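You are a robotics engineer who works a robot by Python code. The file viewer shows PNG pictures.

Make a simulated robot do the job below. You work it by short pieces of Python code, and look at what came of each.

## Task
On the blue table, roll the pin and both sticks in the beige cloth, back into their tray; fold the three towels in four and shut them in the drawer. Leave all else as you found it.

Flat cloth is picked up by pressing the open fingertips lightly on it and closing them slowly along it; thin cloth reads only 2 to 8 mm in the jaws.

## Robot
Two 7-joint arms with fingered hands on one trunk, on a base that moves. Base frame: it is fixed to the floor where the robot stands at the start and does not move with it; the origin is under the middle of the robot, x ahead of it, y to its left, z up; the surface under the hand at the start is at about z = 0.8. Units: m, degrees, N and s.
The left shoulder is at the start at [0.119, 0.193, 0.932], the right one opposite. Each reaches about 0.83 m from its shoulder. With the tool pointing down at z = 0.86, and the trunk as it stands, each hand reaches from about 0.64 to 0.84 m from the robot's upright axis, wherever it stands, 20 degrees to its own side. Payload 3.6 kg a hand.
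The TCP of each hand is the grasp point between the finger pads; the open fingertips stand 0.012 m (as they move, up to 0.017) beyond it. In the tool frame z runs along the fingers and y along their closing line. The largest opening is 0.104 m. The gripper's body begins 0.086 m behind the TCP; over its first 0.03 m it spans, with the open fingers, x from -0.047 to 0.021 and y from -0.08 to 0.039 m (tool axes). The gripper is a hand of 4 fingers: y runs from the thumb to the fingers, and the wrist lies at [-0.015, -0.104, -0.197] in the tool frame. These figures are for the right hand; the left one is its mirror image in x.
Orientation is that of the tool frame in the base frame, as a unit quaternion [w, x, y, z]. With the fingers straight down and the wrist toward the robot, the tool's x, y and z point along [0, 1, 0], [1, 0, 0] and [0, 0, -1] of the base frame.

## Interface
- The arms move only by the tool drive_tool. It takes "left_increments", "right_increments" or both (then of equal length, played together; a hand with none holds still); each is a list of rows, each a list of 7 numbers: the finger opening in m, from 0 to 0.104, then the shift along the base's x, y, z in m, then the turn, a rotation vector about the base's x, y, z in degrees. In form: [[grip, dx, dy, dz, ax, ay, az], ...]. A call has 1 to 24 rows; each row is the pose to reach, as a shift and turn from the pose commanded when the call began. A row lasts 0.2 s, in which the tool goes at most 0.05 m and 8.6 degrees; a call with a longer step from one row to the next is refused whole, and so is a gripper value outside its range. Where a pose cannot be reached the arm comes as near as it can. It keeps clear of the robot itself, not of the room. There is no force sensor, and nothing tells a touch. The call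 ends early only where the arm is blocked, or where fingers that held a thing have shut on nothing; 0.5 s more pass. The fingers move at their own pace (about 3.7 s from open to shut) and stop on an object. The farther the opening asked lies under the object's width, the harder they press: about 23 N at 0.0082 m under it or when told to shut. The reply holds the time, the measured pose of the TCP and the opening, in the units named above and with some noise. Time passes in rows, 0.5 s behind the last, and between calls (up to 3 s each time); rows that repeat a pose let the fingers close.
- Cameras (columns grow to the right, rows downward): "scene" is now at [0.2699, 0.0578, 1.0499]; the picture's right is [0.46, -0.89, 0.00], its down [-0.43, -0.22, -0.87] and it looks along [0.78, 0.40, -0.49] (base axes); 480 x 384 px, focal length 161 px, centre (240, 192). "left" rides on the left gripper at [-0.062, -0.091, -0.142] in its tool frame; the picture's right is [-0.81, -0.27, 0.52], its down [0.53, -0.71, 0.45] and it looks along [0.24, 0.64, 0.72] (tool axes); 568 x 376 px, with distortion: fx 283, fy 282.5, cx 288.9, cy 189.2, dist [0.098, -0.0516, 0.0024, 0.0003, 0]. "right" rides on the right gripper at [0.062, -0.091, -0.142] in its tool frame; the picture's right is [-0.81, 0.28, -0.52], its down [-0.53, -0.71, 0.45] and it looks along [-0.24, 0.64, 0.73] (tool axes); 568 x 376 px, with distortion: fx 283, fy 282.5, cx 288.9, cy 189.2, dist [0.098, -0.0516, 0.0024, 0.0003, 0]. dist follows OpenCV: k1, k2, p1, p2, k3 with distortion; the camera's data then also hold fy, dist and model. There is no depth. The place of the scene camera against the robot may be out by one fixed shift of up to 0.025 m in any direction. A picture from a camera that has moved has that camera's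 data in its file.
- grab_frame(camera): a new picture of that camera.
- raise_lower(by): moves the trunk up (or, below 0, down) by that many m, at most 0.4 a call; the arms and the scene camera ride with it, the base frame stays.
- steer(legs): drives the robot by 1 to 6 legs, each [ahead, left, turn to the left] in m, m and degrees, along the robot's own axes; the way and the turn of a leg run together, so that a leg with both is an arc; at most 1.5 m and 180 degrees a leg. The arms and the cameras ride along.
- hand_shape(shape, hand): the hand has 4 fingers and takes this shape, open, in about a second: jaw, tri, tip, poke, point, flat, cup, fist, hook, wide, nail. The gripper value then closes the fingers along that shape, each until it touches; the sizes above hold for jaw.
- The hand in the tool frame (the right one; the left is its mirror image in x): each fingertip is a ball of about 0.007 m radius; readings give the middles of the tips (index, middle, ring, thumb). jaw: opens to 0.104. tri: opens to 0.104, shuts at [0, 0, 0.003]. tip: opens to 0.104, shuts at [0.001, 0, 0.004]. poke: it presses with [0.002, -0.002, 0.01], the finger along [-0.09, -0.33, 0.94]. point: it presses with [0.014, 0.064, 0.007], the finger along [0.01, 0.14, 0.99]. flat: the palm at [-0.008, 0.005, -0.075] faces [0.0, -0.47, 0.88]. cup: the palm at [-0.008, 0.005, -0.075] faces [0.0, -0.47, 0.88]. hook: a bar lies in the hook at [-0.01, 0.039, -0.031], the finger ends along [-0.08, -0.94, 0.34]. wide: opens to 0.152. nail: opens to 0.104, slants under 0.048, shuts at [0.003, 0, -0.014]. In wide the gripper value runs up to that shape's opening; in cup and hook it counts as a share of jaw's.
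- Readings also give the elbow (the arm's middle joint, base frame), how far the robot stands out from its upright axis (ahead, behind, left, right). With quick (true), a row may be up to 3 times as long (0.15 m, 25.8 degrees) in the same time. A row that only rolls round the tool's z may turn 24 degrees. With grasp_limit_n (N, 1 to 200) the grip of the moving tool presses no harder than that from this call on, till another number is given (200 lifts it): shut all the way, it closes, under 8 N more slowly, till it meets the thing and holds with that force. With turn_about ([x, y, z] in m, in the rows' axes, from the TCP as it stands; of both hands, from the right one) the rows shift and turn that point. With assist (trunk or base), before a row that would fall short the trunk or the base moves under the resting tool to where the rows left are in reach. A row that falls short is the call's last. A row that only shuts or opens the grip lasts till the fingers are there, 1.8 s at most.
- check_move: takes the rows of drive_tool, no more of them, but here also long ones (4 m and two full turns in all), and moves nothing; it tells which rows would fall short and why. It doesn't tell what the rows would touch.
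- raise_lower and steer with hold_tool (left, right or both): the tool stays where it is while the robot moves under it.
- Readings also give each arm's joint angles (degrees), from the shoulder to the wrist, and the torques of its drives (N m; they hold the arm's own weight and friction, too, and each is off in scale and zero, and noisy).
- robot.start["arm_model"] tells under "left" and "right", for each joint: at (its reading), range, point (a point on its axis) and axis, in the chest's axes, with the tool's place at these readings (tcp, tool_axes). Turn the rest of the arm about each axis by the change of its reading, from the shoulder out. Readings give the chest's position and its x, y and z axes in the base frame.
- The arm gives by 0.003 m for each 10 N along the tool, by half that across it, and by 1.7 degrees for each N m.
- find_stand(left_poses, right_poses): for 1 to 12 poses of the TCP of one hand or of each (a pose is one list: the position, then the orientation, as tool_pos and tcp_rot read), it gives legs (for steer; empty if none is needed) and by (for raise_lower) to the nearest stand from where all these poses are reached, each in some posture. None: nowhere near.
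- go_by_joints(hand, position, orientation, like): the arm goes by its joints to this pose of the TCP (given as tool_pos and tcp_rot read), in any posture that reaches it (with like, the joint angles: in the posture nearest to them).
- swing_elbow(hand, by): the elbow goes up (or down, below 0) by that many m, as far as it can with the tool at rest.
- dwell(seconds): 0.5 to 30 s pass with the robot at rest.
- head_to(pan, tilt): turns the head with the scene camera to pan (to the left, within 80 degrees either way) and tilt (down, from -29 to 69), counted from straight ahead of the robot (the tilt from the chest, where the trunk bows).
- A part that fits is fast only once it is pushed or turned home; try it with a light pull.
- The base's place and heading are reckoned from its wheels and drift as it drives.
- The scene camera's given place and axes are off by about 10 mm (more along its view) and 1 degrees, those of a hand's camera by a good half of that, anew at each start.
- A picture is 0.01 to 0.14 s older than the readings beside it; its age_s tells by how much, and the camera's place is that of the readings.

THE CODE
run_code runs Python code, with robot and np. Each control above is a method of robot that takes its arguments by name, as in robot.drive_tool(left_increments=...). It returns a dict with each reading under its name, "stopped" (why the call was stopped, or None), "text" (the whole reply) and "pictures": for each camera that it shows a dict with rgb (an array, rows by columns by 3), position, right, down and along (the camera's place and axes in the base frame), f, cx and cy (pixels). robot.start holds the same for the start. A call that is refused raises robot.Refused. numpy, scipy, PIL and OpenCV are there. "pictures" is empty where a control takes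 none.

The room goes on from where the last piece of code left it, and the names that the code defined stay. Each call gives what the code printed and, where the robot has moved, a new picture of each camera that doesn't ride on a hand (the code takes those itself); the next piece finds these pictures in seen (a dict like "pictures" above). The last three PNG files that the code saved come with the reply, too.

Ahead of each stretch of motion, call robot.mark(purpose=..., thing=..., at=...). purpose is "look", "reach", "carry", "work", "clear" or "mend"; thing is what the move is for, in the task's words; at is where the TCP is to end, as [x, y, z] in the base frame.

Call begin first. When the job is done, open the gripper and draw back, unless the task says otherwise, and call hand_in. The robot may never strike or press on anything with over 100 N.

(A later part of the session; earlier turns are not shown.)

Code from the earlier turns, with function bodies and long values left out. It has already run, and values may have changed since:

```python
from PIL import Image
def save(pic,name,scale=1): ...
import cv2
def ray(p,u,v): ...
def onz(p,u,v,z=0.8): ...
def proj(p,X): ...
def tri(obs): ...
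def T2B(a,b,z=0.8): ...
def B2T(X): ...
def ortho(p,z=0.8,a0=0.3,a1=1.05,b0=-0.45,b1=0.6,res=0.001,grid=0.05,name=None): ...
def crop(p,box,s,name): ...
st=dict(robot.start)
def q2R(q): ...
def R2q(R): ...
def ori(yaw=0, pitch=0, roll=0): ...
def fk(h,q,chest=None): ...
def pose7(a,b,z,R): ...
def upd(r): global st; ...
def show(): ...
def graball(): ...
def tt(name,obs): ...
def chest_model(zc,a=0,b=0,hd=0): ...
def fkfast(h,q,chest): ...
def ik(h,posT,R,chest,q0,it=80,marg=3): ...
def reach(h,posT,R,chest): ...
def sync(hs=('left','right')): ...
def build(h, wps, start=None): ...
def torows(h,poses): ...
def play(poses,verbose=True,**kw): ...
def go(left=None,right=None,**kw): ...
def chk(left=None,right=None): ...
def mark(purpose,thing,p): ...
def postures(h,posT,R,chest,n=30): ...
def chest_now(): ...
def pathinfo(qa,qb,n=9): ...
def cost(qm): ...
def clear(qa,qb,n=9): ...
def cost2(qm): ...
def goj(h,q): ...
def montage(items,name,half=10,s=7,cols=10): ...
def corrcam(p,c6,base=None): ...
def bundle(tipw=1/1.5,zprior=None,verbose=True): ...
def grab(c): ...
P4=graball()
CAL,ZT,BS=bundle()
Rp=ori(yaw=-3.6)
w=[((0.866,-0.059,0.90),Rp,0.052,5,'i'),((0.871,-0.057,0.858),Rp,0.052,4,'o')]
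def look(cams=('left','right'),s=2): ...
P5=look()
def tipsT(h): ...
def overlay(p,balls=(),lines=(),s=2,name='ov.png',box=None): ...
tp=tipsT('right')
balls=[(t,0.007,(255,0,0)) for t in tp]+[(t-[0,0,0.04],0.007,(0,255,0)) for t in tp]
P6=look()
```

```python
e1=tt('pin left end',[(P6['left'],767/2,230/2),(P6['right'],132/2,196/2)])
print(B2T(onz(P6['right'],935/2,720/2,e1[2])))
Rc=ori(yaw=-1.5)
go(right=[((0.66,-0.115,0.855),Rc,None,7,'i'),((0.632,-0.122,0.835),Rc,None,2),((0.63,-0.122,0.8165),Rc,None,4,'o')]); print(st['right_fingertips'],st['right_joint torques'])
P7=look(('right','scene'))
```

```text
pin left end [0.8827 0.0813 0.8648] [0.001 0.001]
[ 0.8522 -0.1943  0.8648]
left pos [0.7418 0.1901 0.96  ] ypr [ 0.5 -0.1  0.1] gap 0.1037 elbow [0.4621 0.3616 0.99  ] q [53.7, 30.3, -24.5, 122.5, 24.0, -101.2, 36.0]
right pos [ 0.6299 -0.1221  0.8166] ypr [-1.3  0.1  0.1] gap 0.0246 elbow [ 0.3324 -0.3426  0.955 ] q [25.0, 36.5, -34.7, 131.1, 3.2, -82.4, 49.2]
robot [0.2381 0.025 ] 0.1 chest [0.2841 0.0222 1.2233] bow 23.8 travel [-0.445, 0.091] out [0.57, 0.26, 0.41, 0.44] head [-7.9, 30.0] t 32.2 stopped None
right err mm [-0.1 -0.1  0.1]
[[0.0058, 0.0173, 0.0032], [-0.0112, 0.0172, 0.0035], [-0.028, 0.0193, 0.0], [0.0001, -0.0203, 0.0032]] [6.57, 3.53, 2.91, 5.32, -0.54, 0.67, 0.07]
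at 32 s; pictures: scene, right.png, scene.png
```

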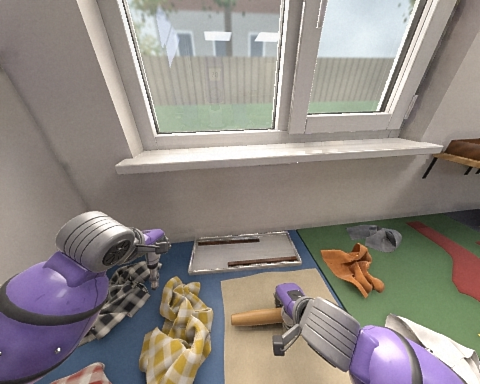

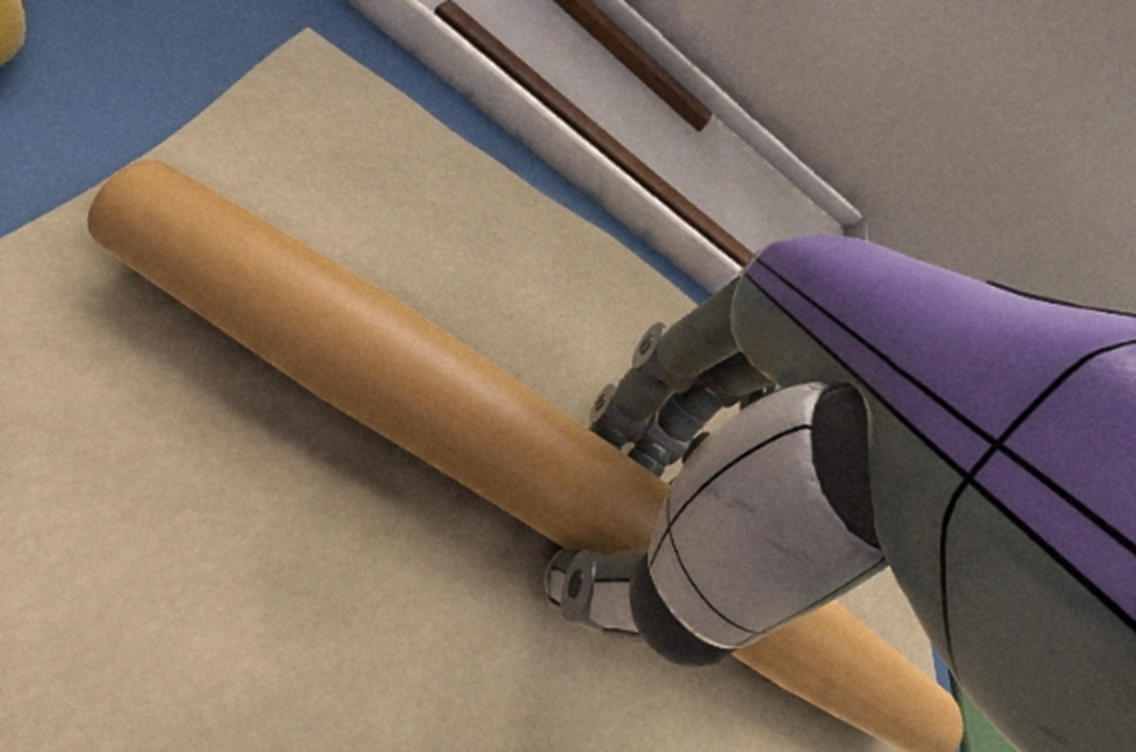

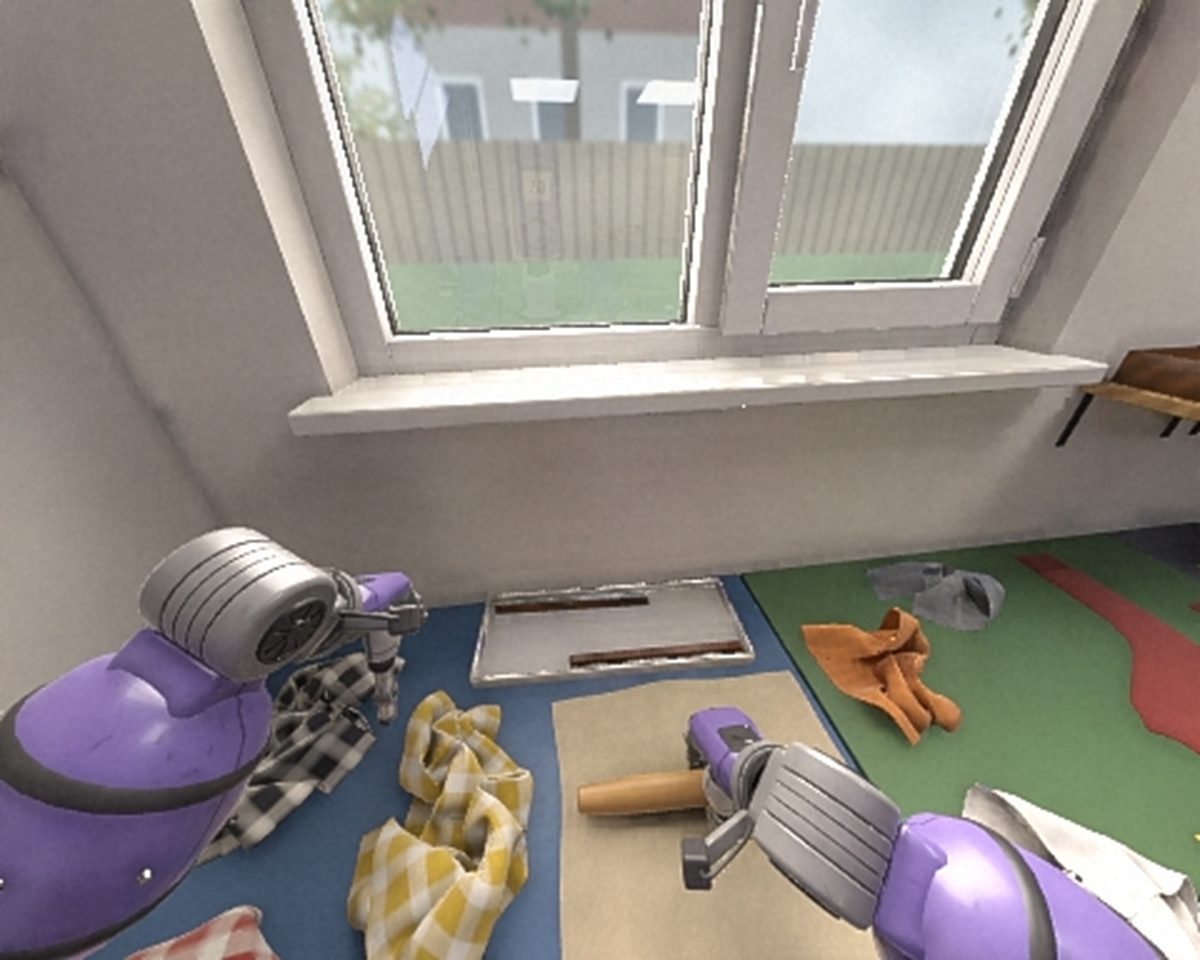

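```python
go(right=[((0.63,-0.122,0.812),Rc,None,2,'o')]); print(st['right_fingertips'],st['right_joint torques'])
mark('clear','pin',(0.65,-0.12,0.875))
go(right=[(None,None,0.044,1),((0.63,-0.122,0.85),Rc,None,3,'i')],verbose=False)
mark('reach','near stick',(0.814,-0.112,0.812))
Rs=ori(yaw=-4)
go(right=[((0.68,-0.118,0.88),Rs,0.026,3),((0.80,-0.112,0.87),Rs,0.026,4),((0.814,-0.112,0.845),Rs,0.026,3,'o')]); print(st['right_fingertips'])
P8=look(('right','scene','left'))
```

```text
left pos [0.7418 0.1901 0.96  ] ypr [ 0.5 -0.1  0.1] gap 0.1037 elbow [0.4621 0.3616 0.99  ] q [53.6, 30.3, -24.5, 122.5, 24.0, -101.2, 36.0]
right pos [ 0.6299 -0.1221  0.812 ] ypr [-1.4 -0.1  0.1] gap 0.0246 elbow [ 0.3301 -0.3426  0.955 ] q [24.6, 36.4, -34.8, 130.4, 2.7, -81.6, 49.3]
robot [0.2381 0.025 ] 0.1 chest [0.2841 0.0222 1.2233] bow 23.8 travel [-0.445, 0.091] out [0.57, 0.26, 0.41, 0.44] head [-7.9, 30.0] t 33.1 stopped None
right err mm [-0.1 -0.1  0. ]
[[0.0058, 0.0173, 0.0032], [-0.0112, 0.0172, 0.0035], [-0.028, 0.0193, 0.0], [0.0001, -0.0203, 0.0032]] [5.96, 3.58, 2.78, 5.72, -0.55, 0.65, 0.04]
left pos [0.7418 0.1901 0.96  ] ypr [ 0.5 -0.1  0.1] gap 0.1037 elbow [0.4634 0.3621 0.989 ] q [53.8, 30.3, -24.4, 122.6, 24.1, -101.4, 36.0]
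right pos [ 0.8137 -0.112   0.8452] ypr [-3.9  0.   0.2] gap 0.025 elbow [ 0.4718 -0.2707  0.97  ] q [53.9, 21.7, -33.6, 96.5, 12.2, -79.9, 37.9]
robot [0.2381 0.025 ] 0.1 chest [0.2844 0.0222 1.2224] bow 23.9 travel [-0.445, 0.091] out [0.63, 0.26, 0.41, 0.37] head [-7.9, 30.0] t 37.4 stopped None
right err mm [-0.3  0.   0.2]
[[0.0054, 0.019, 0.0042], [-0.0114, 0.02, 0.004], [-0.0281, 0.021, -0.0006], [0.0004, -0.0206, 0.002]]
at 37 s; pictures: scene, right.png, scene.png, left.png
```

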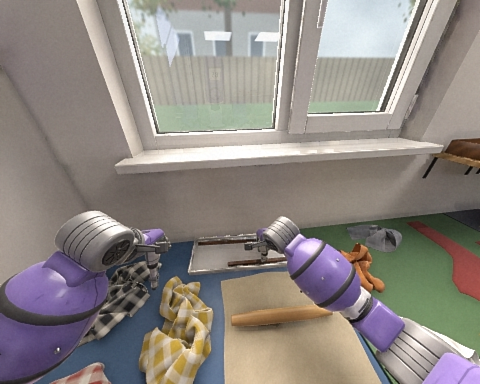

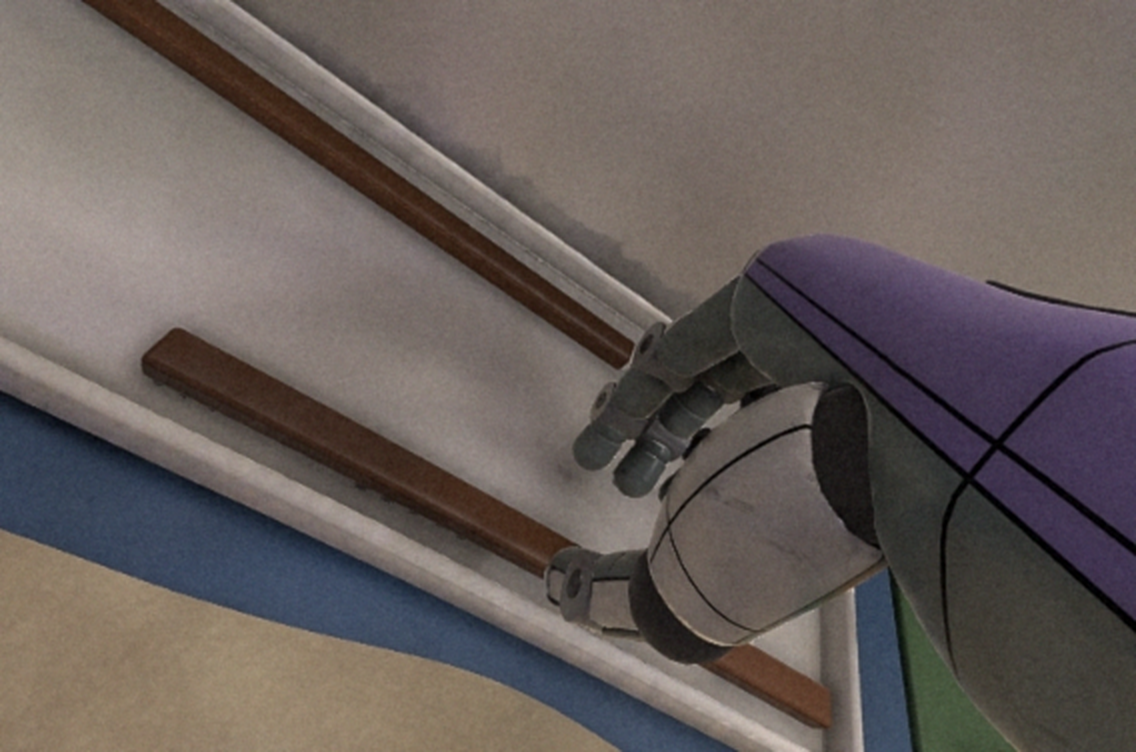

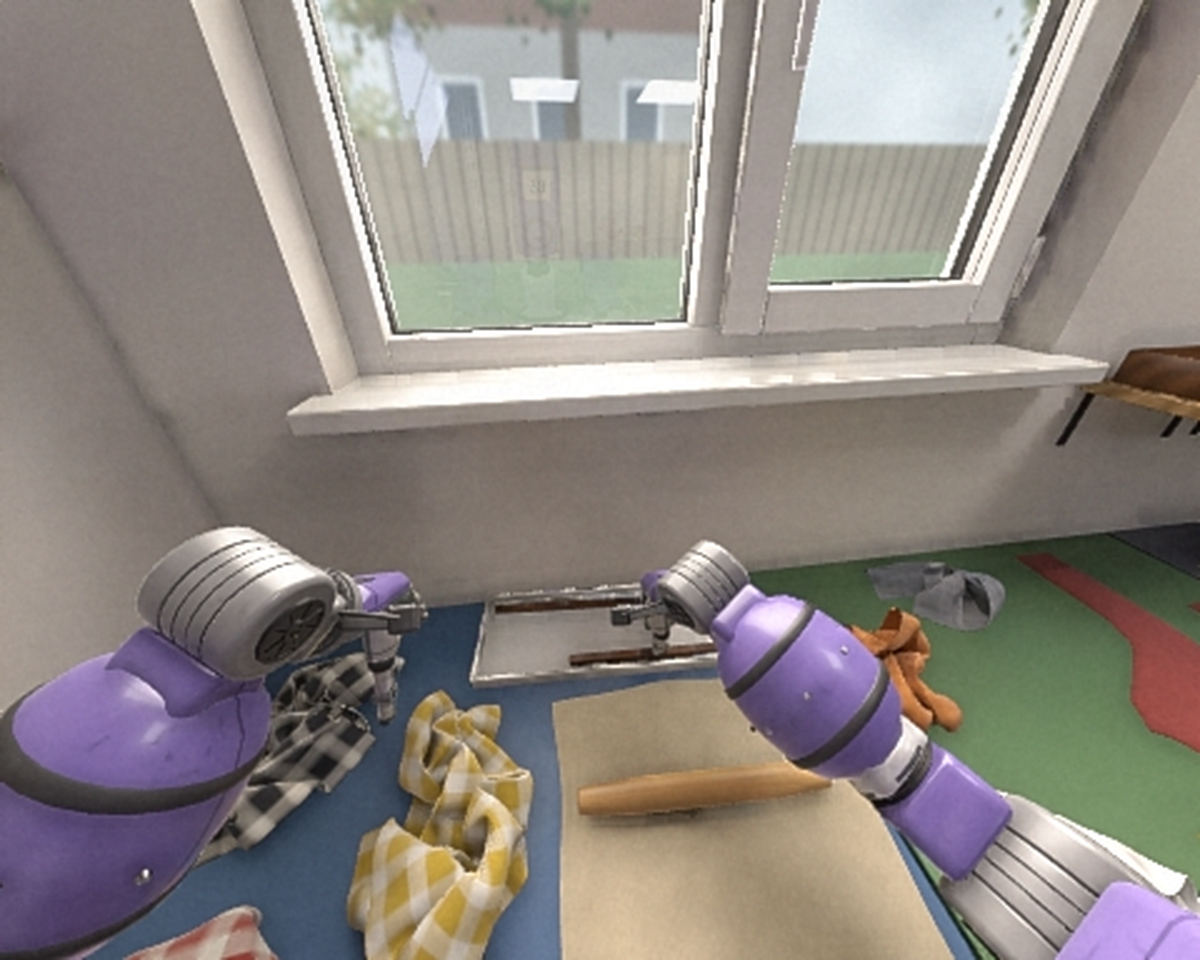

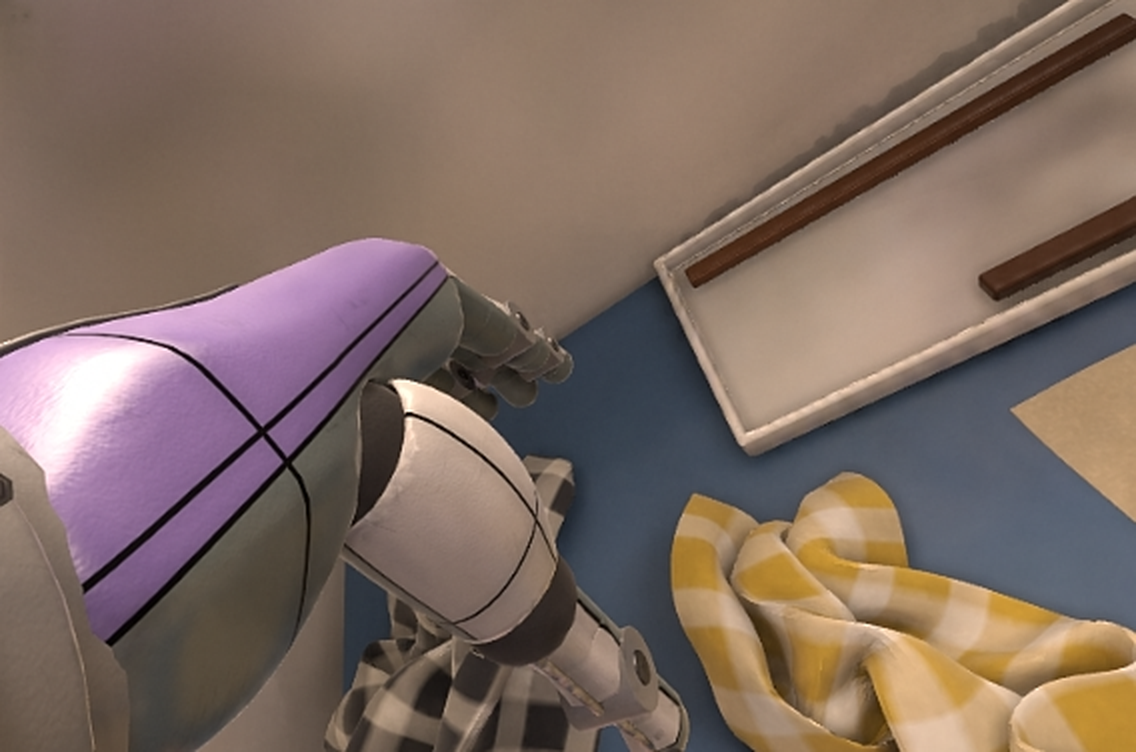

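```python
tt('near stick top far-left corner',[(P8['right'],178/2,326/2),(P6['right'],260/2,587/2),(P5['right'],250/2,606/2),(P4['right'],277/2,466/2),(P7['right'],447/2,1/2),(P8['left'],978/2,275/2)])
tt('near stick top near-left corner',[(P8['right'],142/2,358/2),(P6['right'],223/2,632/2),(P5['right'],214/2,655/2),(P4['right'],256/2,490/2),(P8['left'],992/2,290/2)])
tt('far stick top far-left',[(P6['right'],121/2,124/2),(P5['right'],109/2,129/2),(P4['right'],208/2,189/2),(P8['left'],686/2,266/2)])
tt('far stick top far-right',[(P7['right'],714/2,111/2),(P4['right'],580/2,463/2),(P8['left'],1129/2,14/2)])
a=ortho(P8['right'],z=0.809,a0=0.77,a1=0.85,b0=-0.28,b1=0.04,res=0.00025,grid=0.01)
b=ortho(P8['right'],z=0.817,a0=0.77,a1=0.85,b0=-0.28,b1=0.04,res=0.00025,grid=0.01)
Image.fromarray(np.vstack([a,b])).save('o.png'); print(tipsT('right'))
```

```text
near stick top far-left corner [0.8267 0.0129 0.8121] [0.0002 0.001  0.0006 0.0008 0.0005 0.0013]
near stick top near-left corner [0.814  0.0142 0.8133] [0.0012 0.0007 0.0004 0.0005 0.0024]
far stick top far-left [0.9413 0.1254 0.816 ] [0.0009 0.0009 0.0003 0.0019]
far stick top far-right [ 0.9143 -0.1293  0.8161] [0.0013 0.0013 0.0011]
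[[ 0.833  -0.1079  0.841 ]
 [ 0.8329 -0.1247  0.8412]
 [ 0.8328 -0.1414  0.8457]
 [ 0.7932 -0.1102  0.8432]]
at 37 s; pictures: o.png
```

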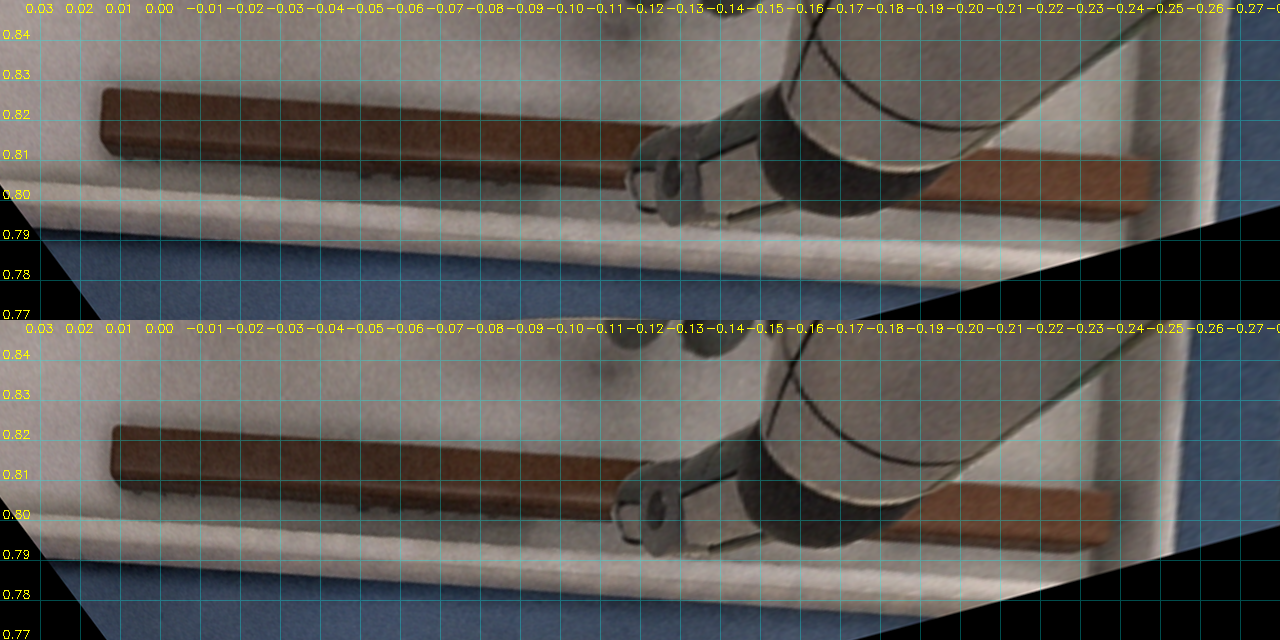

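```python
go(right=[((0.8215,-0.112,0.828),Rs,0.026,2),((0.8215,-0.112,0.812),Rs,0.026,4,'o')]); print(st['right_fingertips'],st['right_joint torques']);print(tipsT('right'))
P9=look(('right','left'))
```

```text
left pos [0.7405 0.1904 0.96  ] ypr [ 0.5 -0.1  0.1] gap 0.1037 elbow [0.4625 0.3625 0.989 ] q [53.8, 30.3, -24.5, 122.6, 24.1, -101.3, 36.0]
right pos [ 0.8219 -0.1108  0.8219] ypr [-3.8  0.1  0.3] gap 0.0282 elbow [ 0.4716 -0.264   0.967 ] q [53.5, 20.4, -34.0, 91.3, 11.2, -75.0, 37.4]
robot [0.2381 0.025 ] 0.1 chest [0.2828 0.0225 1.2225] bow 23.8 travel [-0.445, 0.091] out [0.64, 0.26, 0.41, 0.36] head [-7.9, 30.0] t 39.0 stopped None
right err mm [0.4 1.2 9.9]
[[0.0054, 0.019, 0.0042], [-0.0114, 0.02, 0.004], [-0.0281, 0.021, -0.0006], [-0.0011, -0.0209, 0.0024]] [5.8, 1.79, 0.1, -0.15, 0.09, -0.41, -0.09]
[[ 0.8412 -0.1067  0.8177]
 [ 0.8411 -0.1235  0.8179]
 [ 0.841  -0.1403  0.8224]
 [ 0.8009 -0.1105  0.8195]]
at 39 s; pictures: scene, right.png, left.png
```

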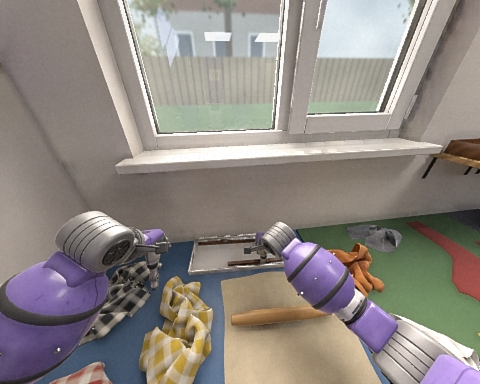

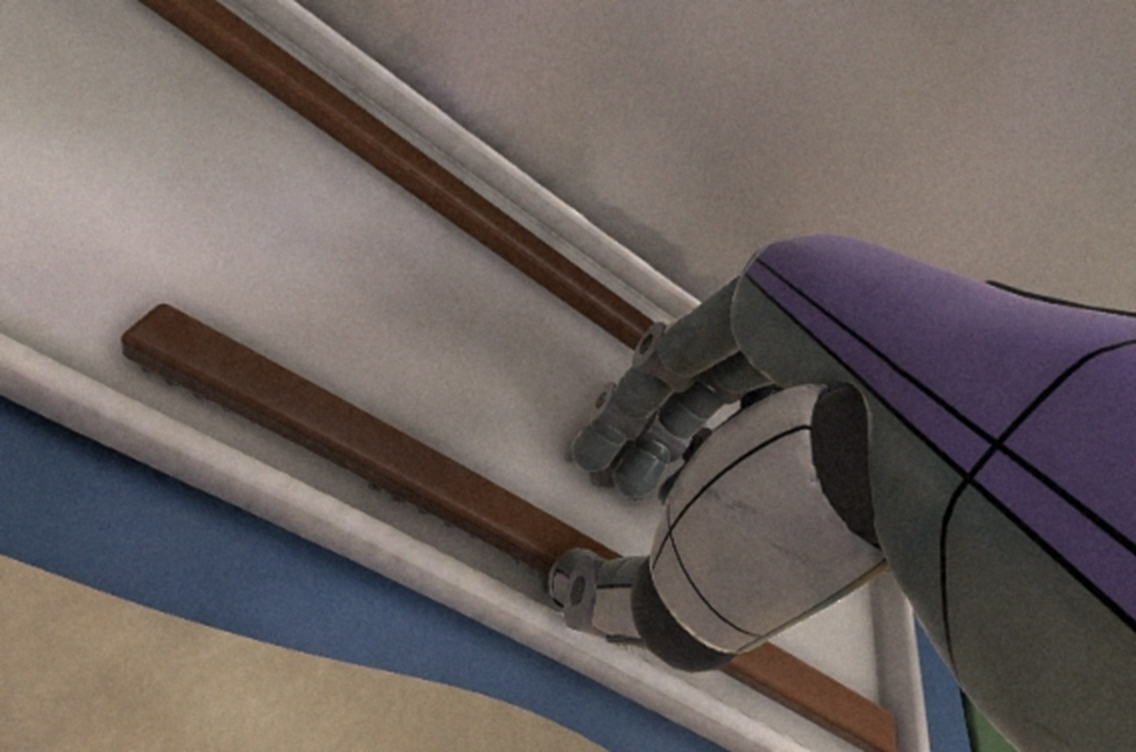

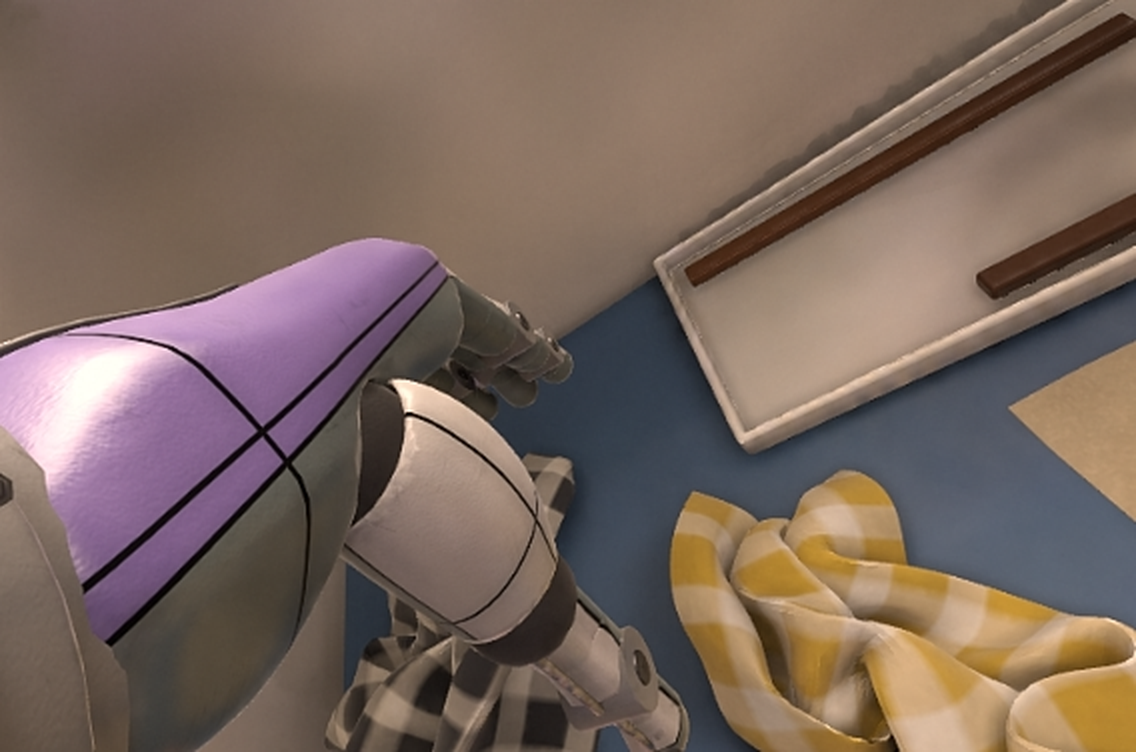

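```python
mark('work','near stick',(0.837,-0.113,0.817))
go(right=[((0.823,-0.112,0.818),Rs,0.026,1),((0.837,-0.113,0.817),Rs,0.026,4,'o')]); print(st['right_fingertips'],st['right_joint torques']);print(tipsT('right'))
P10=look(('right','left'))
```

```text
left pos [0.7405 0.1903 0.9605] ypr [0.5 0.1 0.1] gap 0.1037 elbow [0.4625 0.3625 0.989 ] q [53.8, 30.3, -24.4, 122.6, 24.1, -101.4, 36.0]
right pos [ 0.8357 -0.1117  0.824 ] ypr [-3.8 -0.2  0.3] gap 0.0256 elbow [ 0.4822 -0.2579  0.973 ] q [55.8, 19.4, -33.9, 87.6, 12.0, -74.1, 36.2]
robot [0.2381 0.025 ] 0.1 chest [0.2828 0.0224 1.2224] bow 23.8 travel [-0.445, 0.091] out [0.65, 0.26, 0.41, 0.36] head [-7.9, 30.0] t 40.5 stopped None
right err mm [-1.3  1.3  7. ]
[[0.0054, 0.019, 0.0042], [-0.0114, 0.02, 0.004], [-0.0281, 0.021, -0.0006], [0.0009, -0.0209, 0.0029]] [8.96, 2.17, 1.41, 0.89, -0.47, 0.59, -0.03]
[[ 0.855  -0.1076  0.8198]
 [ 0.8549 -0.1244  0.8199]
 [ 0.8548 -0.1412  0.8244]
 [ 0.8149 -0.1094  0.8212]]
at 40 s; pictures: scene, right.png, left.png
```

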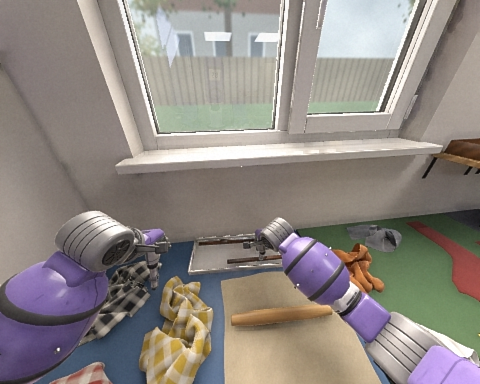

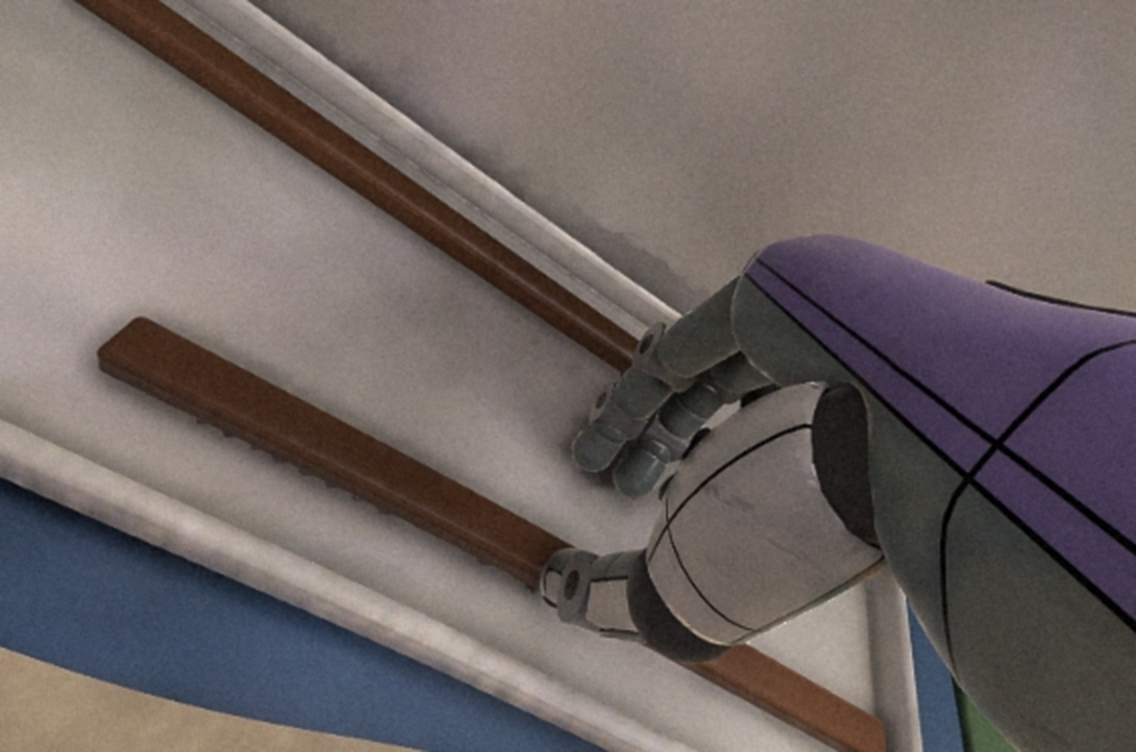

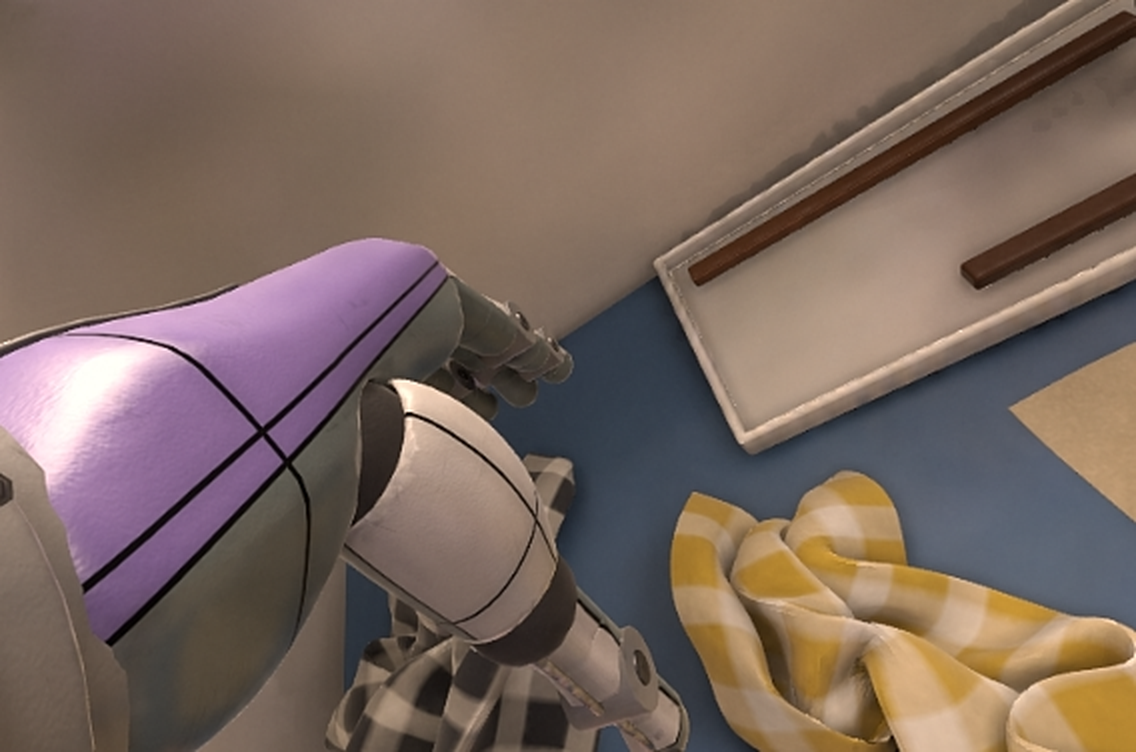

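```python
p=P10['right']
for uv in [(142,316),(98,352),(570,542),(882,722)]: print(B2T(onz(p,uv[0]/2,uv[1]/2,0.813)))
mark('reach','near stick',(0.823,-0.112,0.812))
go(right=[((0.835,-0.112,0.829),Rs,0.026,1),((0.823,-0.112,0.828),Rs,0.026,2),((0.823,-0.112,0.812),Rs,0.026,3,'o')]); print(st['right_fingertips'],st['right_joint torques']);print(tipsT('right'))
P11=look(('right',))
```

```text
[0.8352 0.0133 0.813 ]
[0.8226 0.0143 0.813 ]
[ 0.8281 -0.1109  0.813 ]
[ 0.819  -0.2413  0.813 ]
left pos [0.7411 0.1902 0.9606] ypr [0.5 0.1 0.1] gap 0.1037 elbow [0.4621 0.3616 0.99  ] q [53.6, 30.3, -24.5, 122.5, 24.0, -101.1, 36.0]
right pos [ 0.8233 -0.1118  0.8174] ypr [-3.9  0.2  0.3] gap 0.0246 elbow [ 0.4712 -0.2649  0.969 ] q [53.6, 20.7, -34.9, 90.3, 11.2, -73.8, 38.1]
robot [0.2381 0.025 ] 0.1 chest [0.283  0.0224 1.2236] bow 23.7 travel [-0.445, 0.091] out [0.64, 0.26, 0.41, 0.36] head [-7.9, 30.0] t 42.0 stopped None
right err mm [0.3 0.2 5.4]
[[0.0054, 0.019, 0.0042], [-0.0114, 0.02, 0.004], [-0.0277, 0.0198, -0.0001], [-0.0001, -0.0209, 0.0036]] [8.74, 1.44, 1.39, 1.64, -0.06, -0.02, -0.06]
[[ 0.8426 -0.1077  0.8133]
 [ 0.8425 -0.1245  0.8134]
 [ 0.8411 -0.1408  0.8174]
 [ 0.8024 -0.1105  0.8137]]
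at 42 s; pictures: scene, right.png
```

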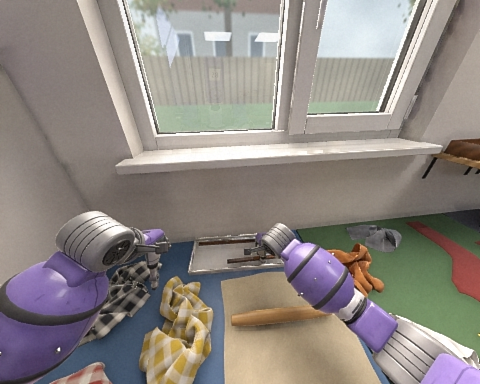

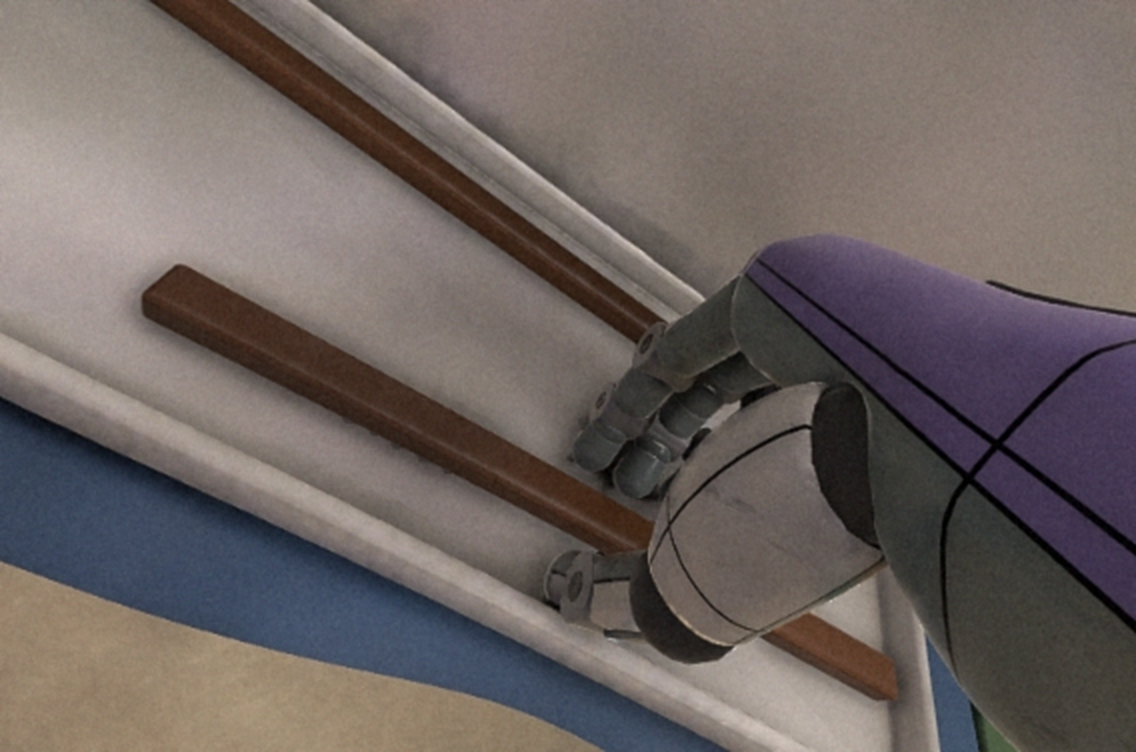

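```python
Rs2=ori(yaw=-3.8,pitch=-2.5)
go(right=[((0.823,-0.112,0.8145),Rs2,0.026,1),(None,None,0.0,1)],grasp_limit_n=10); print(st['right_fingertips'],st['right_joint torques']);print(tipsT('right'))
mark('carry','near stick',(0.67,-0.121,0.814))
go(right=[((0.823,-0.112,0.845),Rs2,0.0,4)]); print(st['right_fingertips'])
P12=look(('right','left'))
```

```text
left pos [0.7415 0.1904 0.9602] ypr [ 0.5 -0.1  0.1] gap 0.1037 elbow [0.4621 0.3616 0.99  ] q [53.6, 30.3, -24.5, 122.5, 24.0, -101.2, 36.0]
right pos [ 0.8235 -0.1113  0.8172] ypr [-3.8 -2.1  0.1] gap 0.0112 elbow [ 0.4778 -0.2625  0.972 ] q [55.0, 20.2, -34.7, 88.8, 13.1, -75.6, 36.9]
robot [0.2381 0.025 ] 0.1 chest [0.2837 0.0225 1.2234] bow 23.8 travel [-0.445, 0.091] out [0.63, 0.26, 0.41, 0.36] head [-7.9, 30.0] t 43.6 stopped None
right err mm [0.5 0.7 2.7]
[[0.0059, 0.0117, 0.0036], [-0.0111, 0.013, 0.0035], [-0.0282, 0.0111, 0.0008], [0.0021, -0.0119, 0.0028]] [10.29, 1.88, 2.34, 3.31, -0.27, -0.03, 0.04]
[[ 0.8355 -0.1061  0.8132]
 [ 0.8356 -0.1232  0.8132]
 [ 0.8327 -0.1401  0.816 ]
 [ 0.8117 -0.1084  0.8148]]
left pos [0.7419 0.1902 0.9601] ypr [ 0.5 -0.1  0.1] gap 0.1037 elbow [0.4621 0.3616 0.99  ] q [53.7, 30.3, -24.5, 122.5, 24.0, -101.2, 36.0]
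right pos [ 0.8226 -0.1123  0.8452] ypr [-4.  -2.4  0.1] gap 0.0096 elbow [ 0.4842 -0.2655  0.978 ] q [56.6, 20.6, -33.7, 92.3, 14.4, -80.6, 36.4]
robot [0.2381 0.025 ] 0.1 chest [0.2841 0.0222 1.2234] bow 23.8 travel [-0.445, 0.091] out [0.63, 0.26, 0.41, 0.36] head [-7.9, 30.0] t 44.8 stopped None
right err mm [-0.4 -0.3  0.2]
[[0.0059, 0.0117, 0.0036], [-0.0111, 0.013, 0.0035], [-0.0279, 0.0097, -0.0006], [-0.0001, -0.0124, 0.0025]]
at 45 s; pictures: scene, right.png, left.png
```

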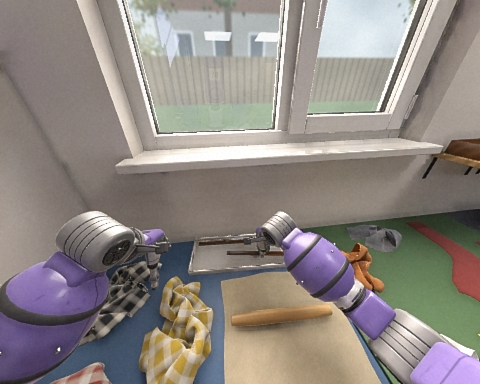

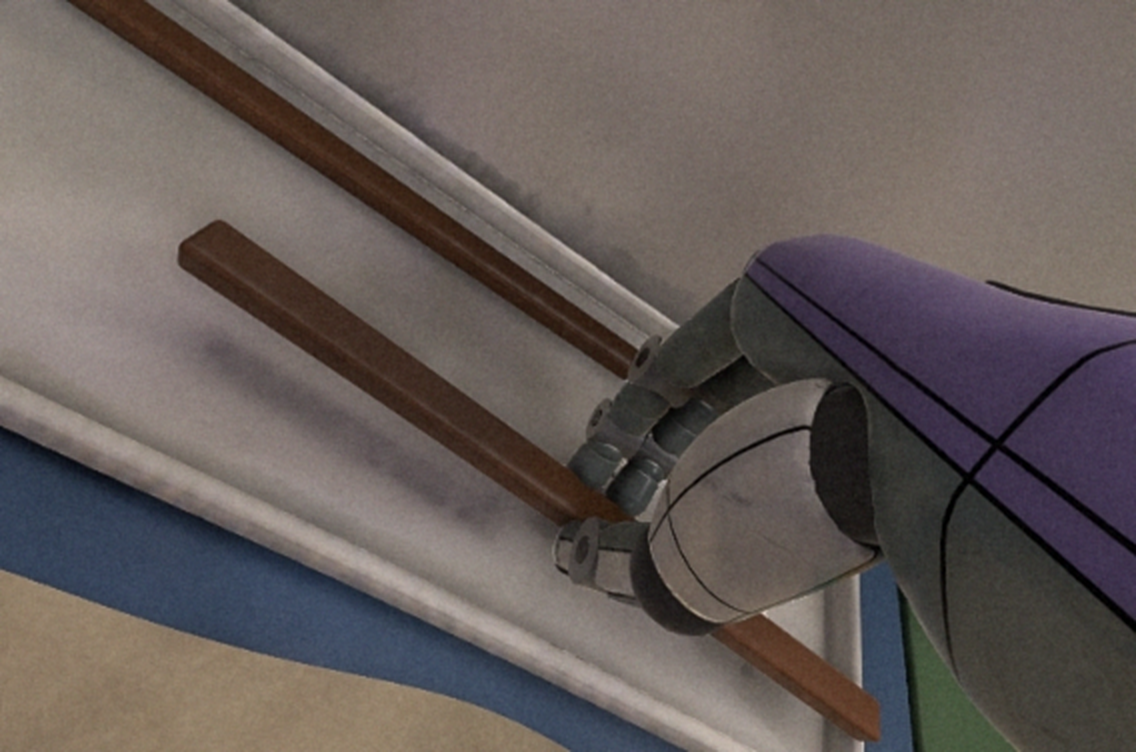

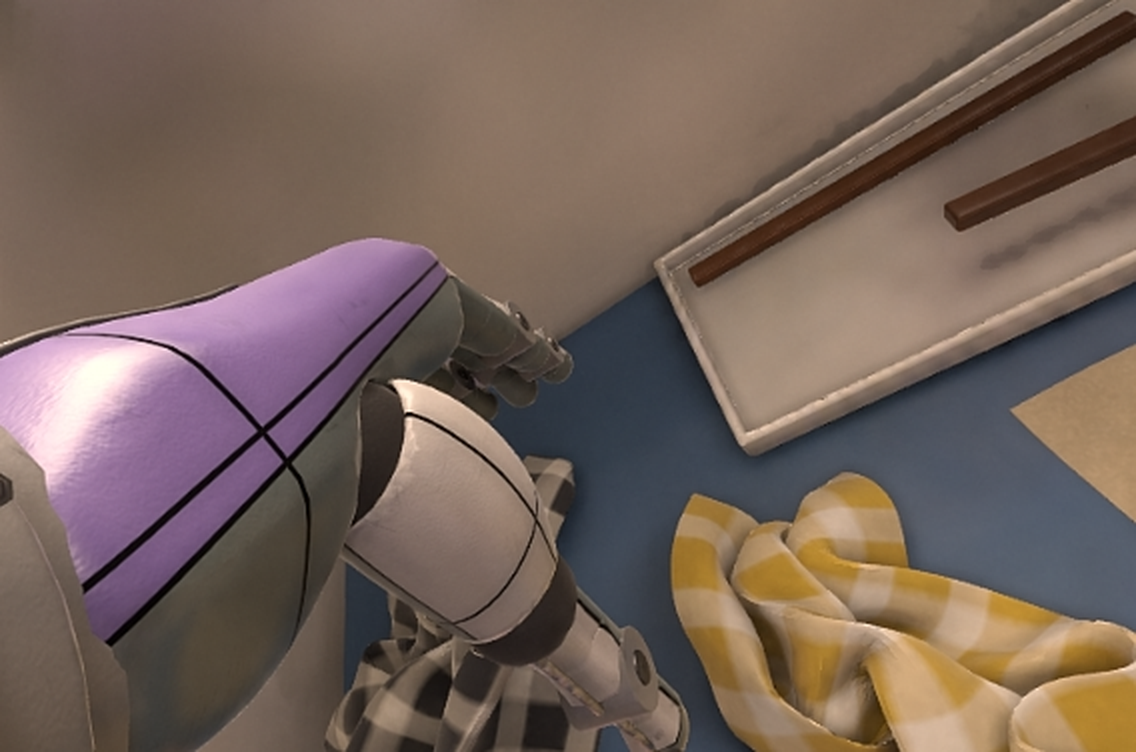

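```python
e1=tt('stick L',[(P12['left'],952/2,210/2),(P12['right'],200/2,234/2)])
for z in [0.835,0.84,0.845]: print(B2T(onz(P12['right'],872/2,712/2,z)))
s=P8['scene']
print('pin',B2T(onz(s,578/2.5,800/2.5,0.816)),B2T(onz(seen['scene'] if False else corrcam(seen['scene'],CAL['scene']),332,311,0.816)))
```

```text
stick L [0.8435 0.0125 0.8468] [0.0014 0.0014]
[ 0.8074 -0.2374  0.835 ]
[ 0.8055 -0.2309  0.84  ]
[ 0.8036 -0.2243  0.845 ]
pin [0.6452 0.0186 0.816 ] [ 0.6216 -0.2621  0.816 ]
at 45 s; pictures: none, as the robot has not moved
```

```python
Rq=ori(yaw=0.2,pitch=-2.5,roll=-2.5)
go(right=[((0.76,-0.117,0.852),Rq,None,3,'i'),((0.69,-0.121,0.84),Rq,None,3),((0.679,-0.121,0.828),Rq,None,2),((0.678,-0.121,0.8155),Rq,None,3,'o')]); print(st['right_joint torques'])
P13=look(('right',))
```

```text
left pos [0.7418 0.1901 0.96  ] ypr [ 0.5 -0.1  0.1] gap 0.1037 elbow [0.4625 0.3625 0.989 ] q [53.8, 30.3, -24.4, 122.6, 24.1, -101.3, 36.0]
right pos [ 0.6781 -0.1211  0.8157] ypr [ 0.3 -2.4 -2.4] gap 0.0102 elbow [ 0.3787 -0.3234  0.952 ] q [35.0, 32.4, -35.4, 121.6, 8.5, -84.8, 43.2]
robot [0.2381 0.025 ] 0.1 chest [0.2843 0.0222 1.2226] bow 23.9 travel [-0.445, 0.091] out [0.57, 0.26, 0.41, 0.42] head [-7.9, 30.0] t 47.3 stopped None
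right err mm [ 0.1 -0.1  0.2]
[7.57, 2.75, 2.8, 4.79, -0.48, 0.62, 0.03]
at 47 s; pictures: scene, right.png
```

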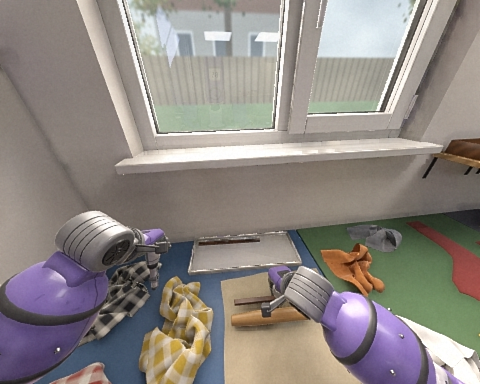

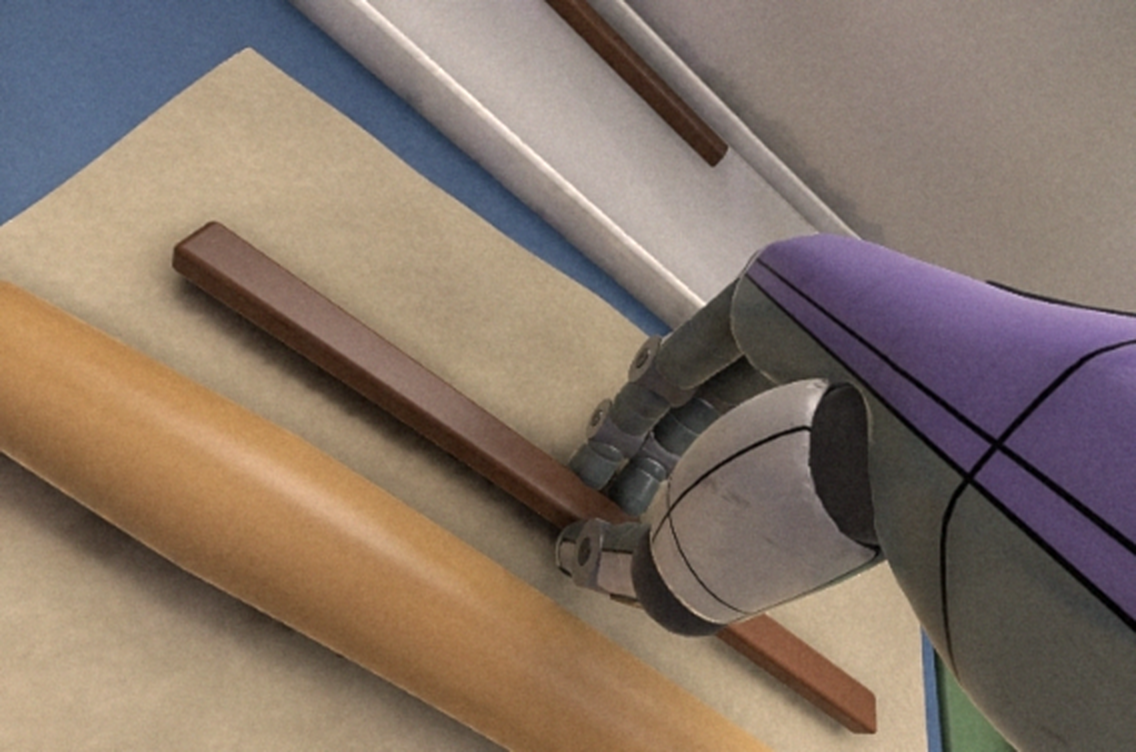

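```python
go(right=[((0.677,-0.121,0.8105),Rq,None,2,'o')]); print(st['right_joint torques']);print(tipsT('right'))
mark('clear','near stick',(0.68,-0.12,0.85))
go(right=[(None,None,0.022,1),((0.679,-0.121,0.845),Rq,None,2,'i')],verbose=False)
Rf=ori(yaw=-6.1,pitch=0)
mark('reach','far stick',(0.917,-0.008,0.817))
w=[((0.72,-0.10,0.87),Rf,0.026,2),((0.89,-0.02,0.87),Rf,0.026,6),((0.915,-0.008,0.843),Rf,0.026,3,'o')]
chk(right=w+[((0.92,-0.008,0.815),ori(yaw=-6.1,pitch=-2.5),0.026,2)])
```

```text
left pos [0.7417 0.1902 0.9602] ypr [ 0.5 -0.1  0.1] gap 0.1037 elbow [0.4625 0.3625 0.989 ] q [53.8, 30.3, -24.4, 122.6, 24.1, -101.3, 36.0]
right pos [ 0.6775 -0.1208  0.8119] ypr [ 0.3 -2.3 -2.4] gap 0.0106 elbow [ 0.377  -0.3226  0.951 ] q [34.5, 32.3, -35.6, 121.2, 8.0, -84.0, 43.3]
robot [0.2381 0.025 ] 0.1 chest [0.284  0.0223 1.2227] bow 23.9 travel [-0.445, 0.091] out [0.57, 0.26, 0.41, 0.42] head [-7.9, 30.0] t 48.2 stopped None
right err mm [0.5 0.2 1.4]
[6.58, 3.33, 2.29, 3.9, -0.27, 0.34, 0.06]
[[ 0.689  -0.1151  0.8076]
 [ 0.6892 -0.1317  0.8092]
 [ 0.6874 -0.1487  0.8133]
 [ 0.665  -0.1211  0.8099]]
every row is in reach
right fingertips at the last pose, as now bent (base frame): [[0.853, 0.393, 0.811], [0.857, 0.377, 0.811], [0.863, 0.361, 0.815], [0.819, 0.375, 0.813]]
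at 50 s; pictures: scene
```

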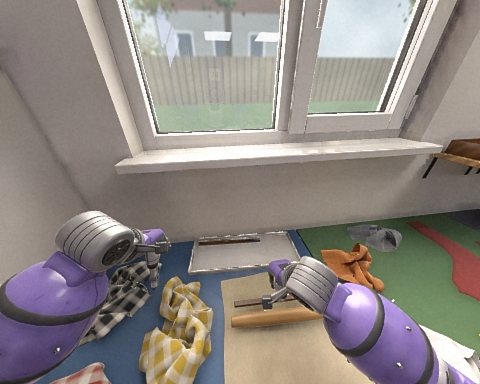

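```python
go(right=w)
P14=look(('right',))
a=ortho(P14['right'],z=0.8125,a0=0.89,a1=0.98,b0=-0.16,b1=0.15,res=0.00025,grid=0.01)
b=ortho(P14['right'],z=0.820,a0=0.89,a1=0.98,b0=-0.16,b1=0.15,res=0.00025,grid=0.01)
Image.fromarray(np.vstack([a,b])).save('o.png'); print(tipsT('right'))
```

```text
left pos [0.7418 0.1901 0.9601] ypr [ 0.5 -0.1  0.1] gap 0.1037 elbow [0.4625 0.3625 0.989 ] q [53.8, 30.3, -24.5, 122.6, 24.1, -101.3, 36.0]
right pos [ 0.9142 -0.0077  0.8438] ypr [-6.   0.2 -0. ] gap 0.0266 elbow [ 0.5544 -0.1504  1.029 ] q [73.3, -0.4, -38.3, 55.7, 4.8, -68.2, 40.5]
robot [0.2381 0.025 ] 0.1 chest [0.2842 0.0222 1.2226] bow 23.9 travel [-0.445, 0.091] out [0.73, 0.26, 0.41, 0.26] head [-7.9, 30.0] t 52.5 stopped None
right err mm [-0.8  0.3  0.8]
[[ 0.9346 -0.0037  0.84  ]
 [ 0.9331 -0.0203  0.8397]
 [ 0.9312 -0.0376  0.8434]
 [ 0.8949 -0.0064  0.8408]]
at 53 s; pictures: scene, right.png, o.png
```

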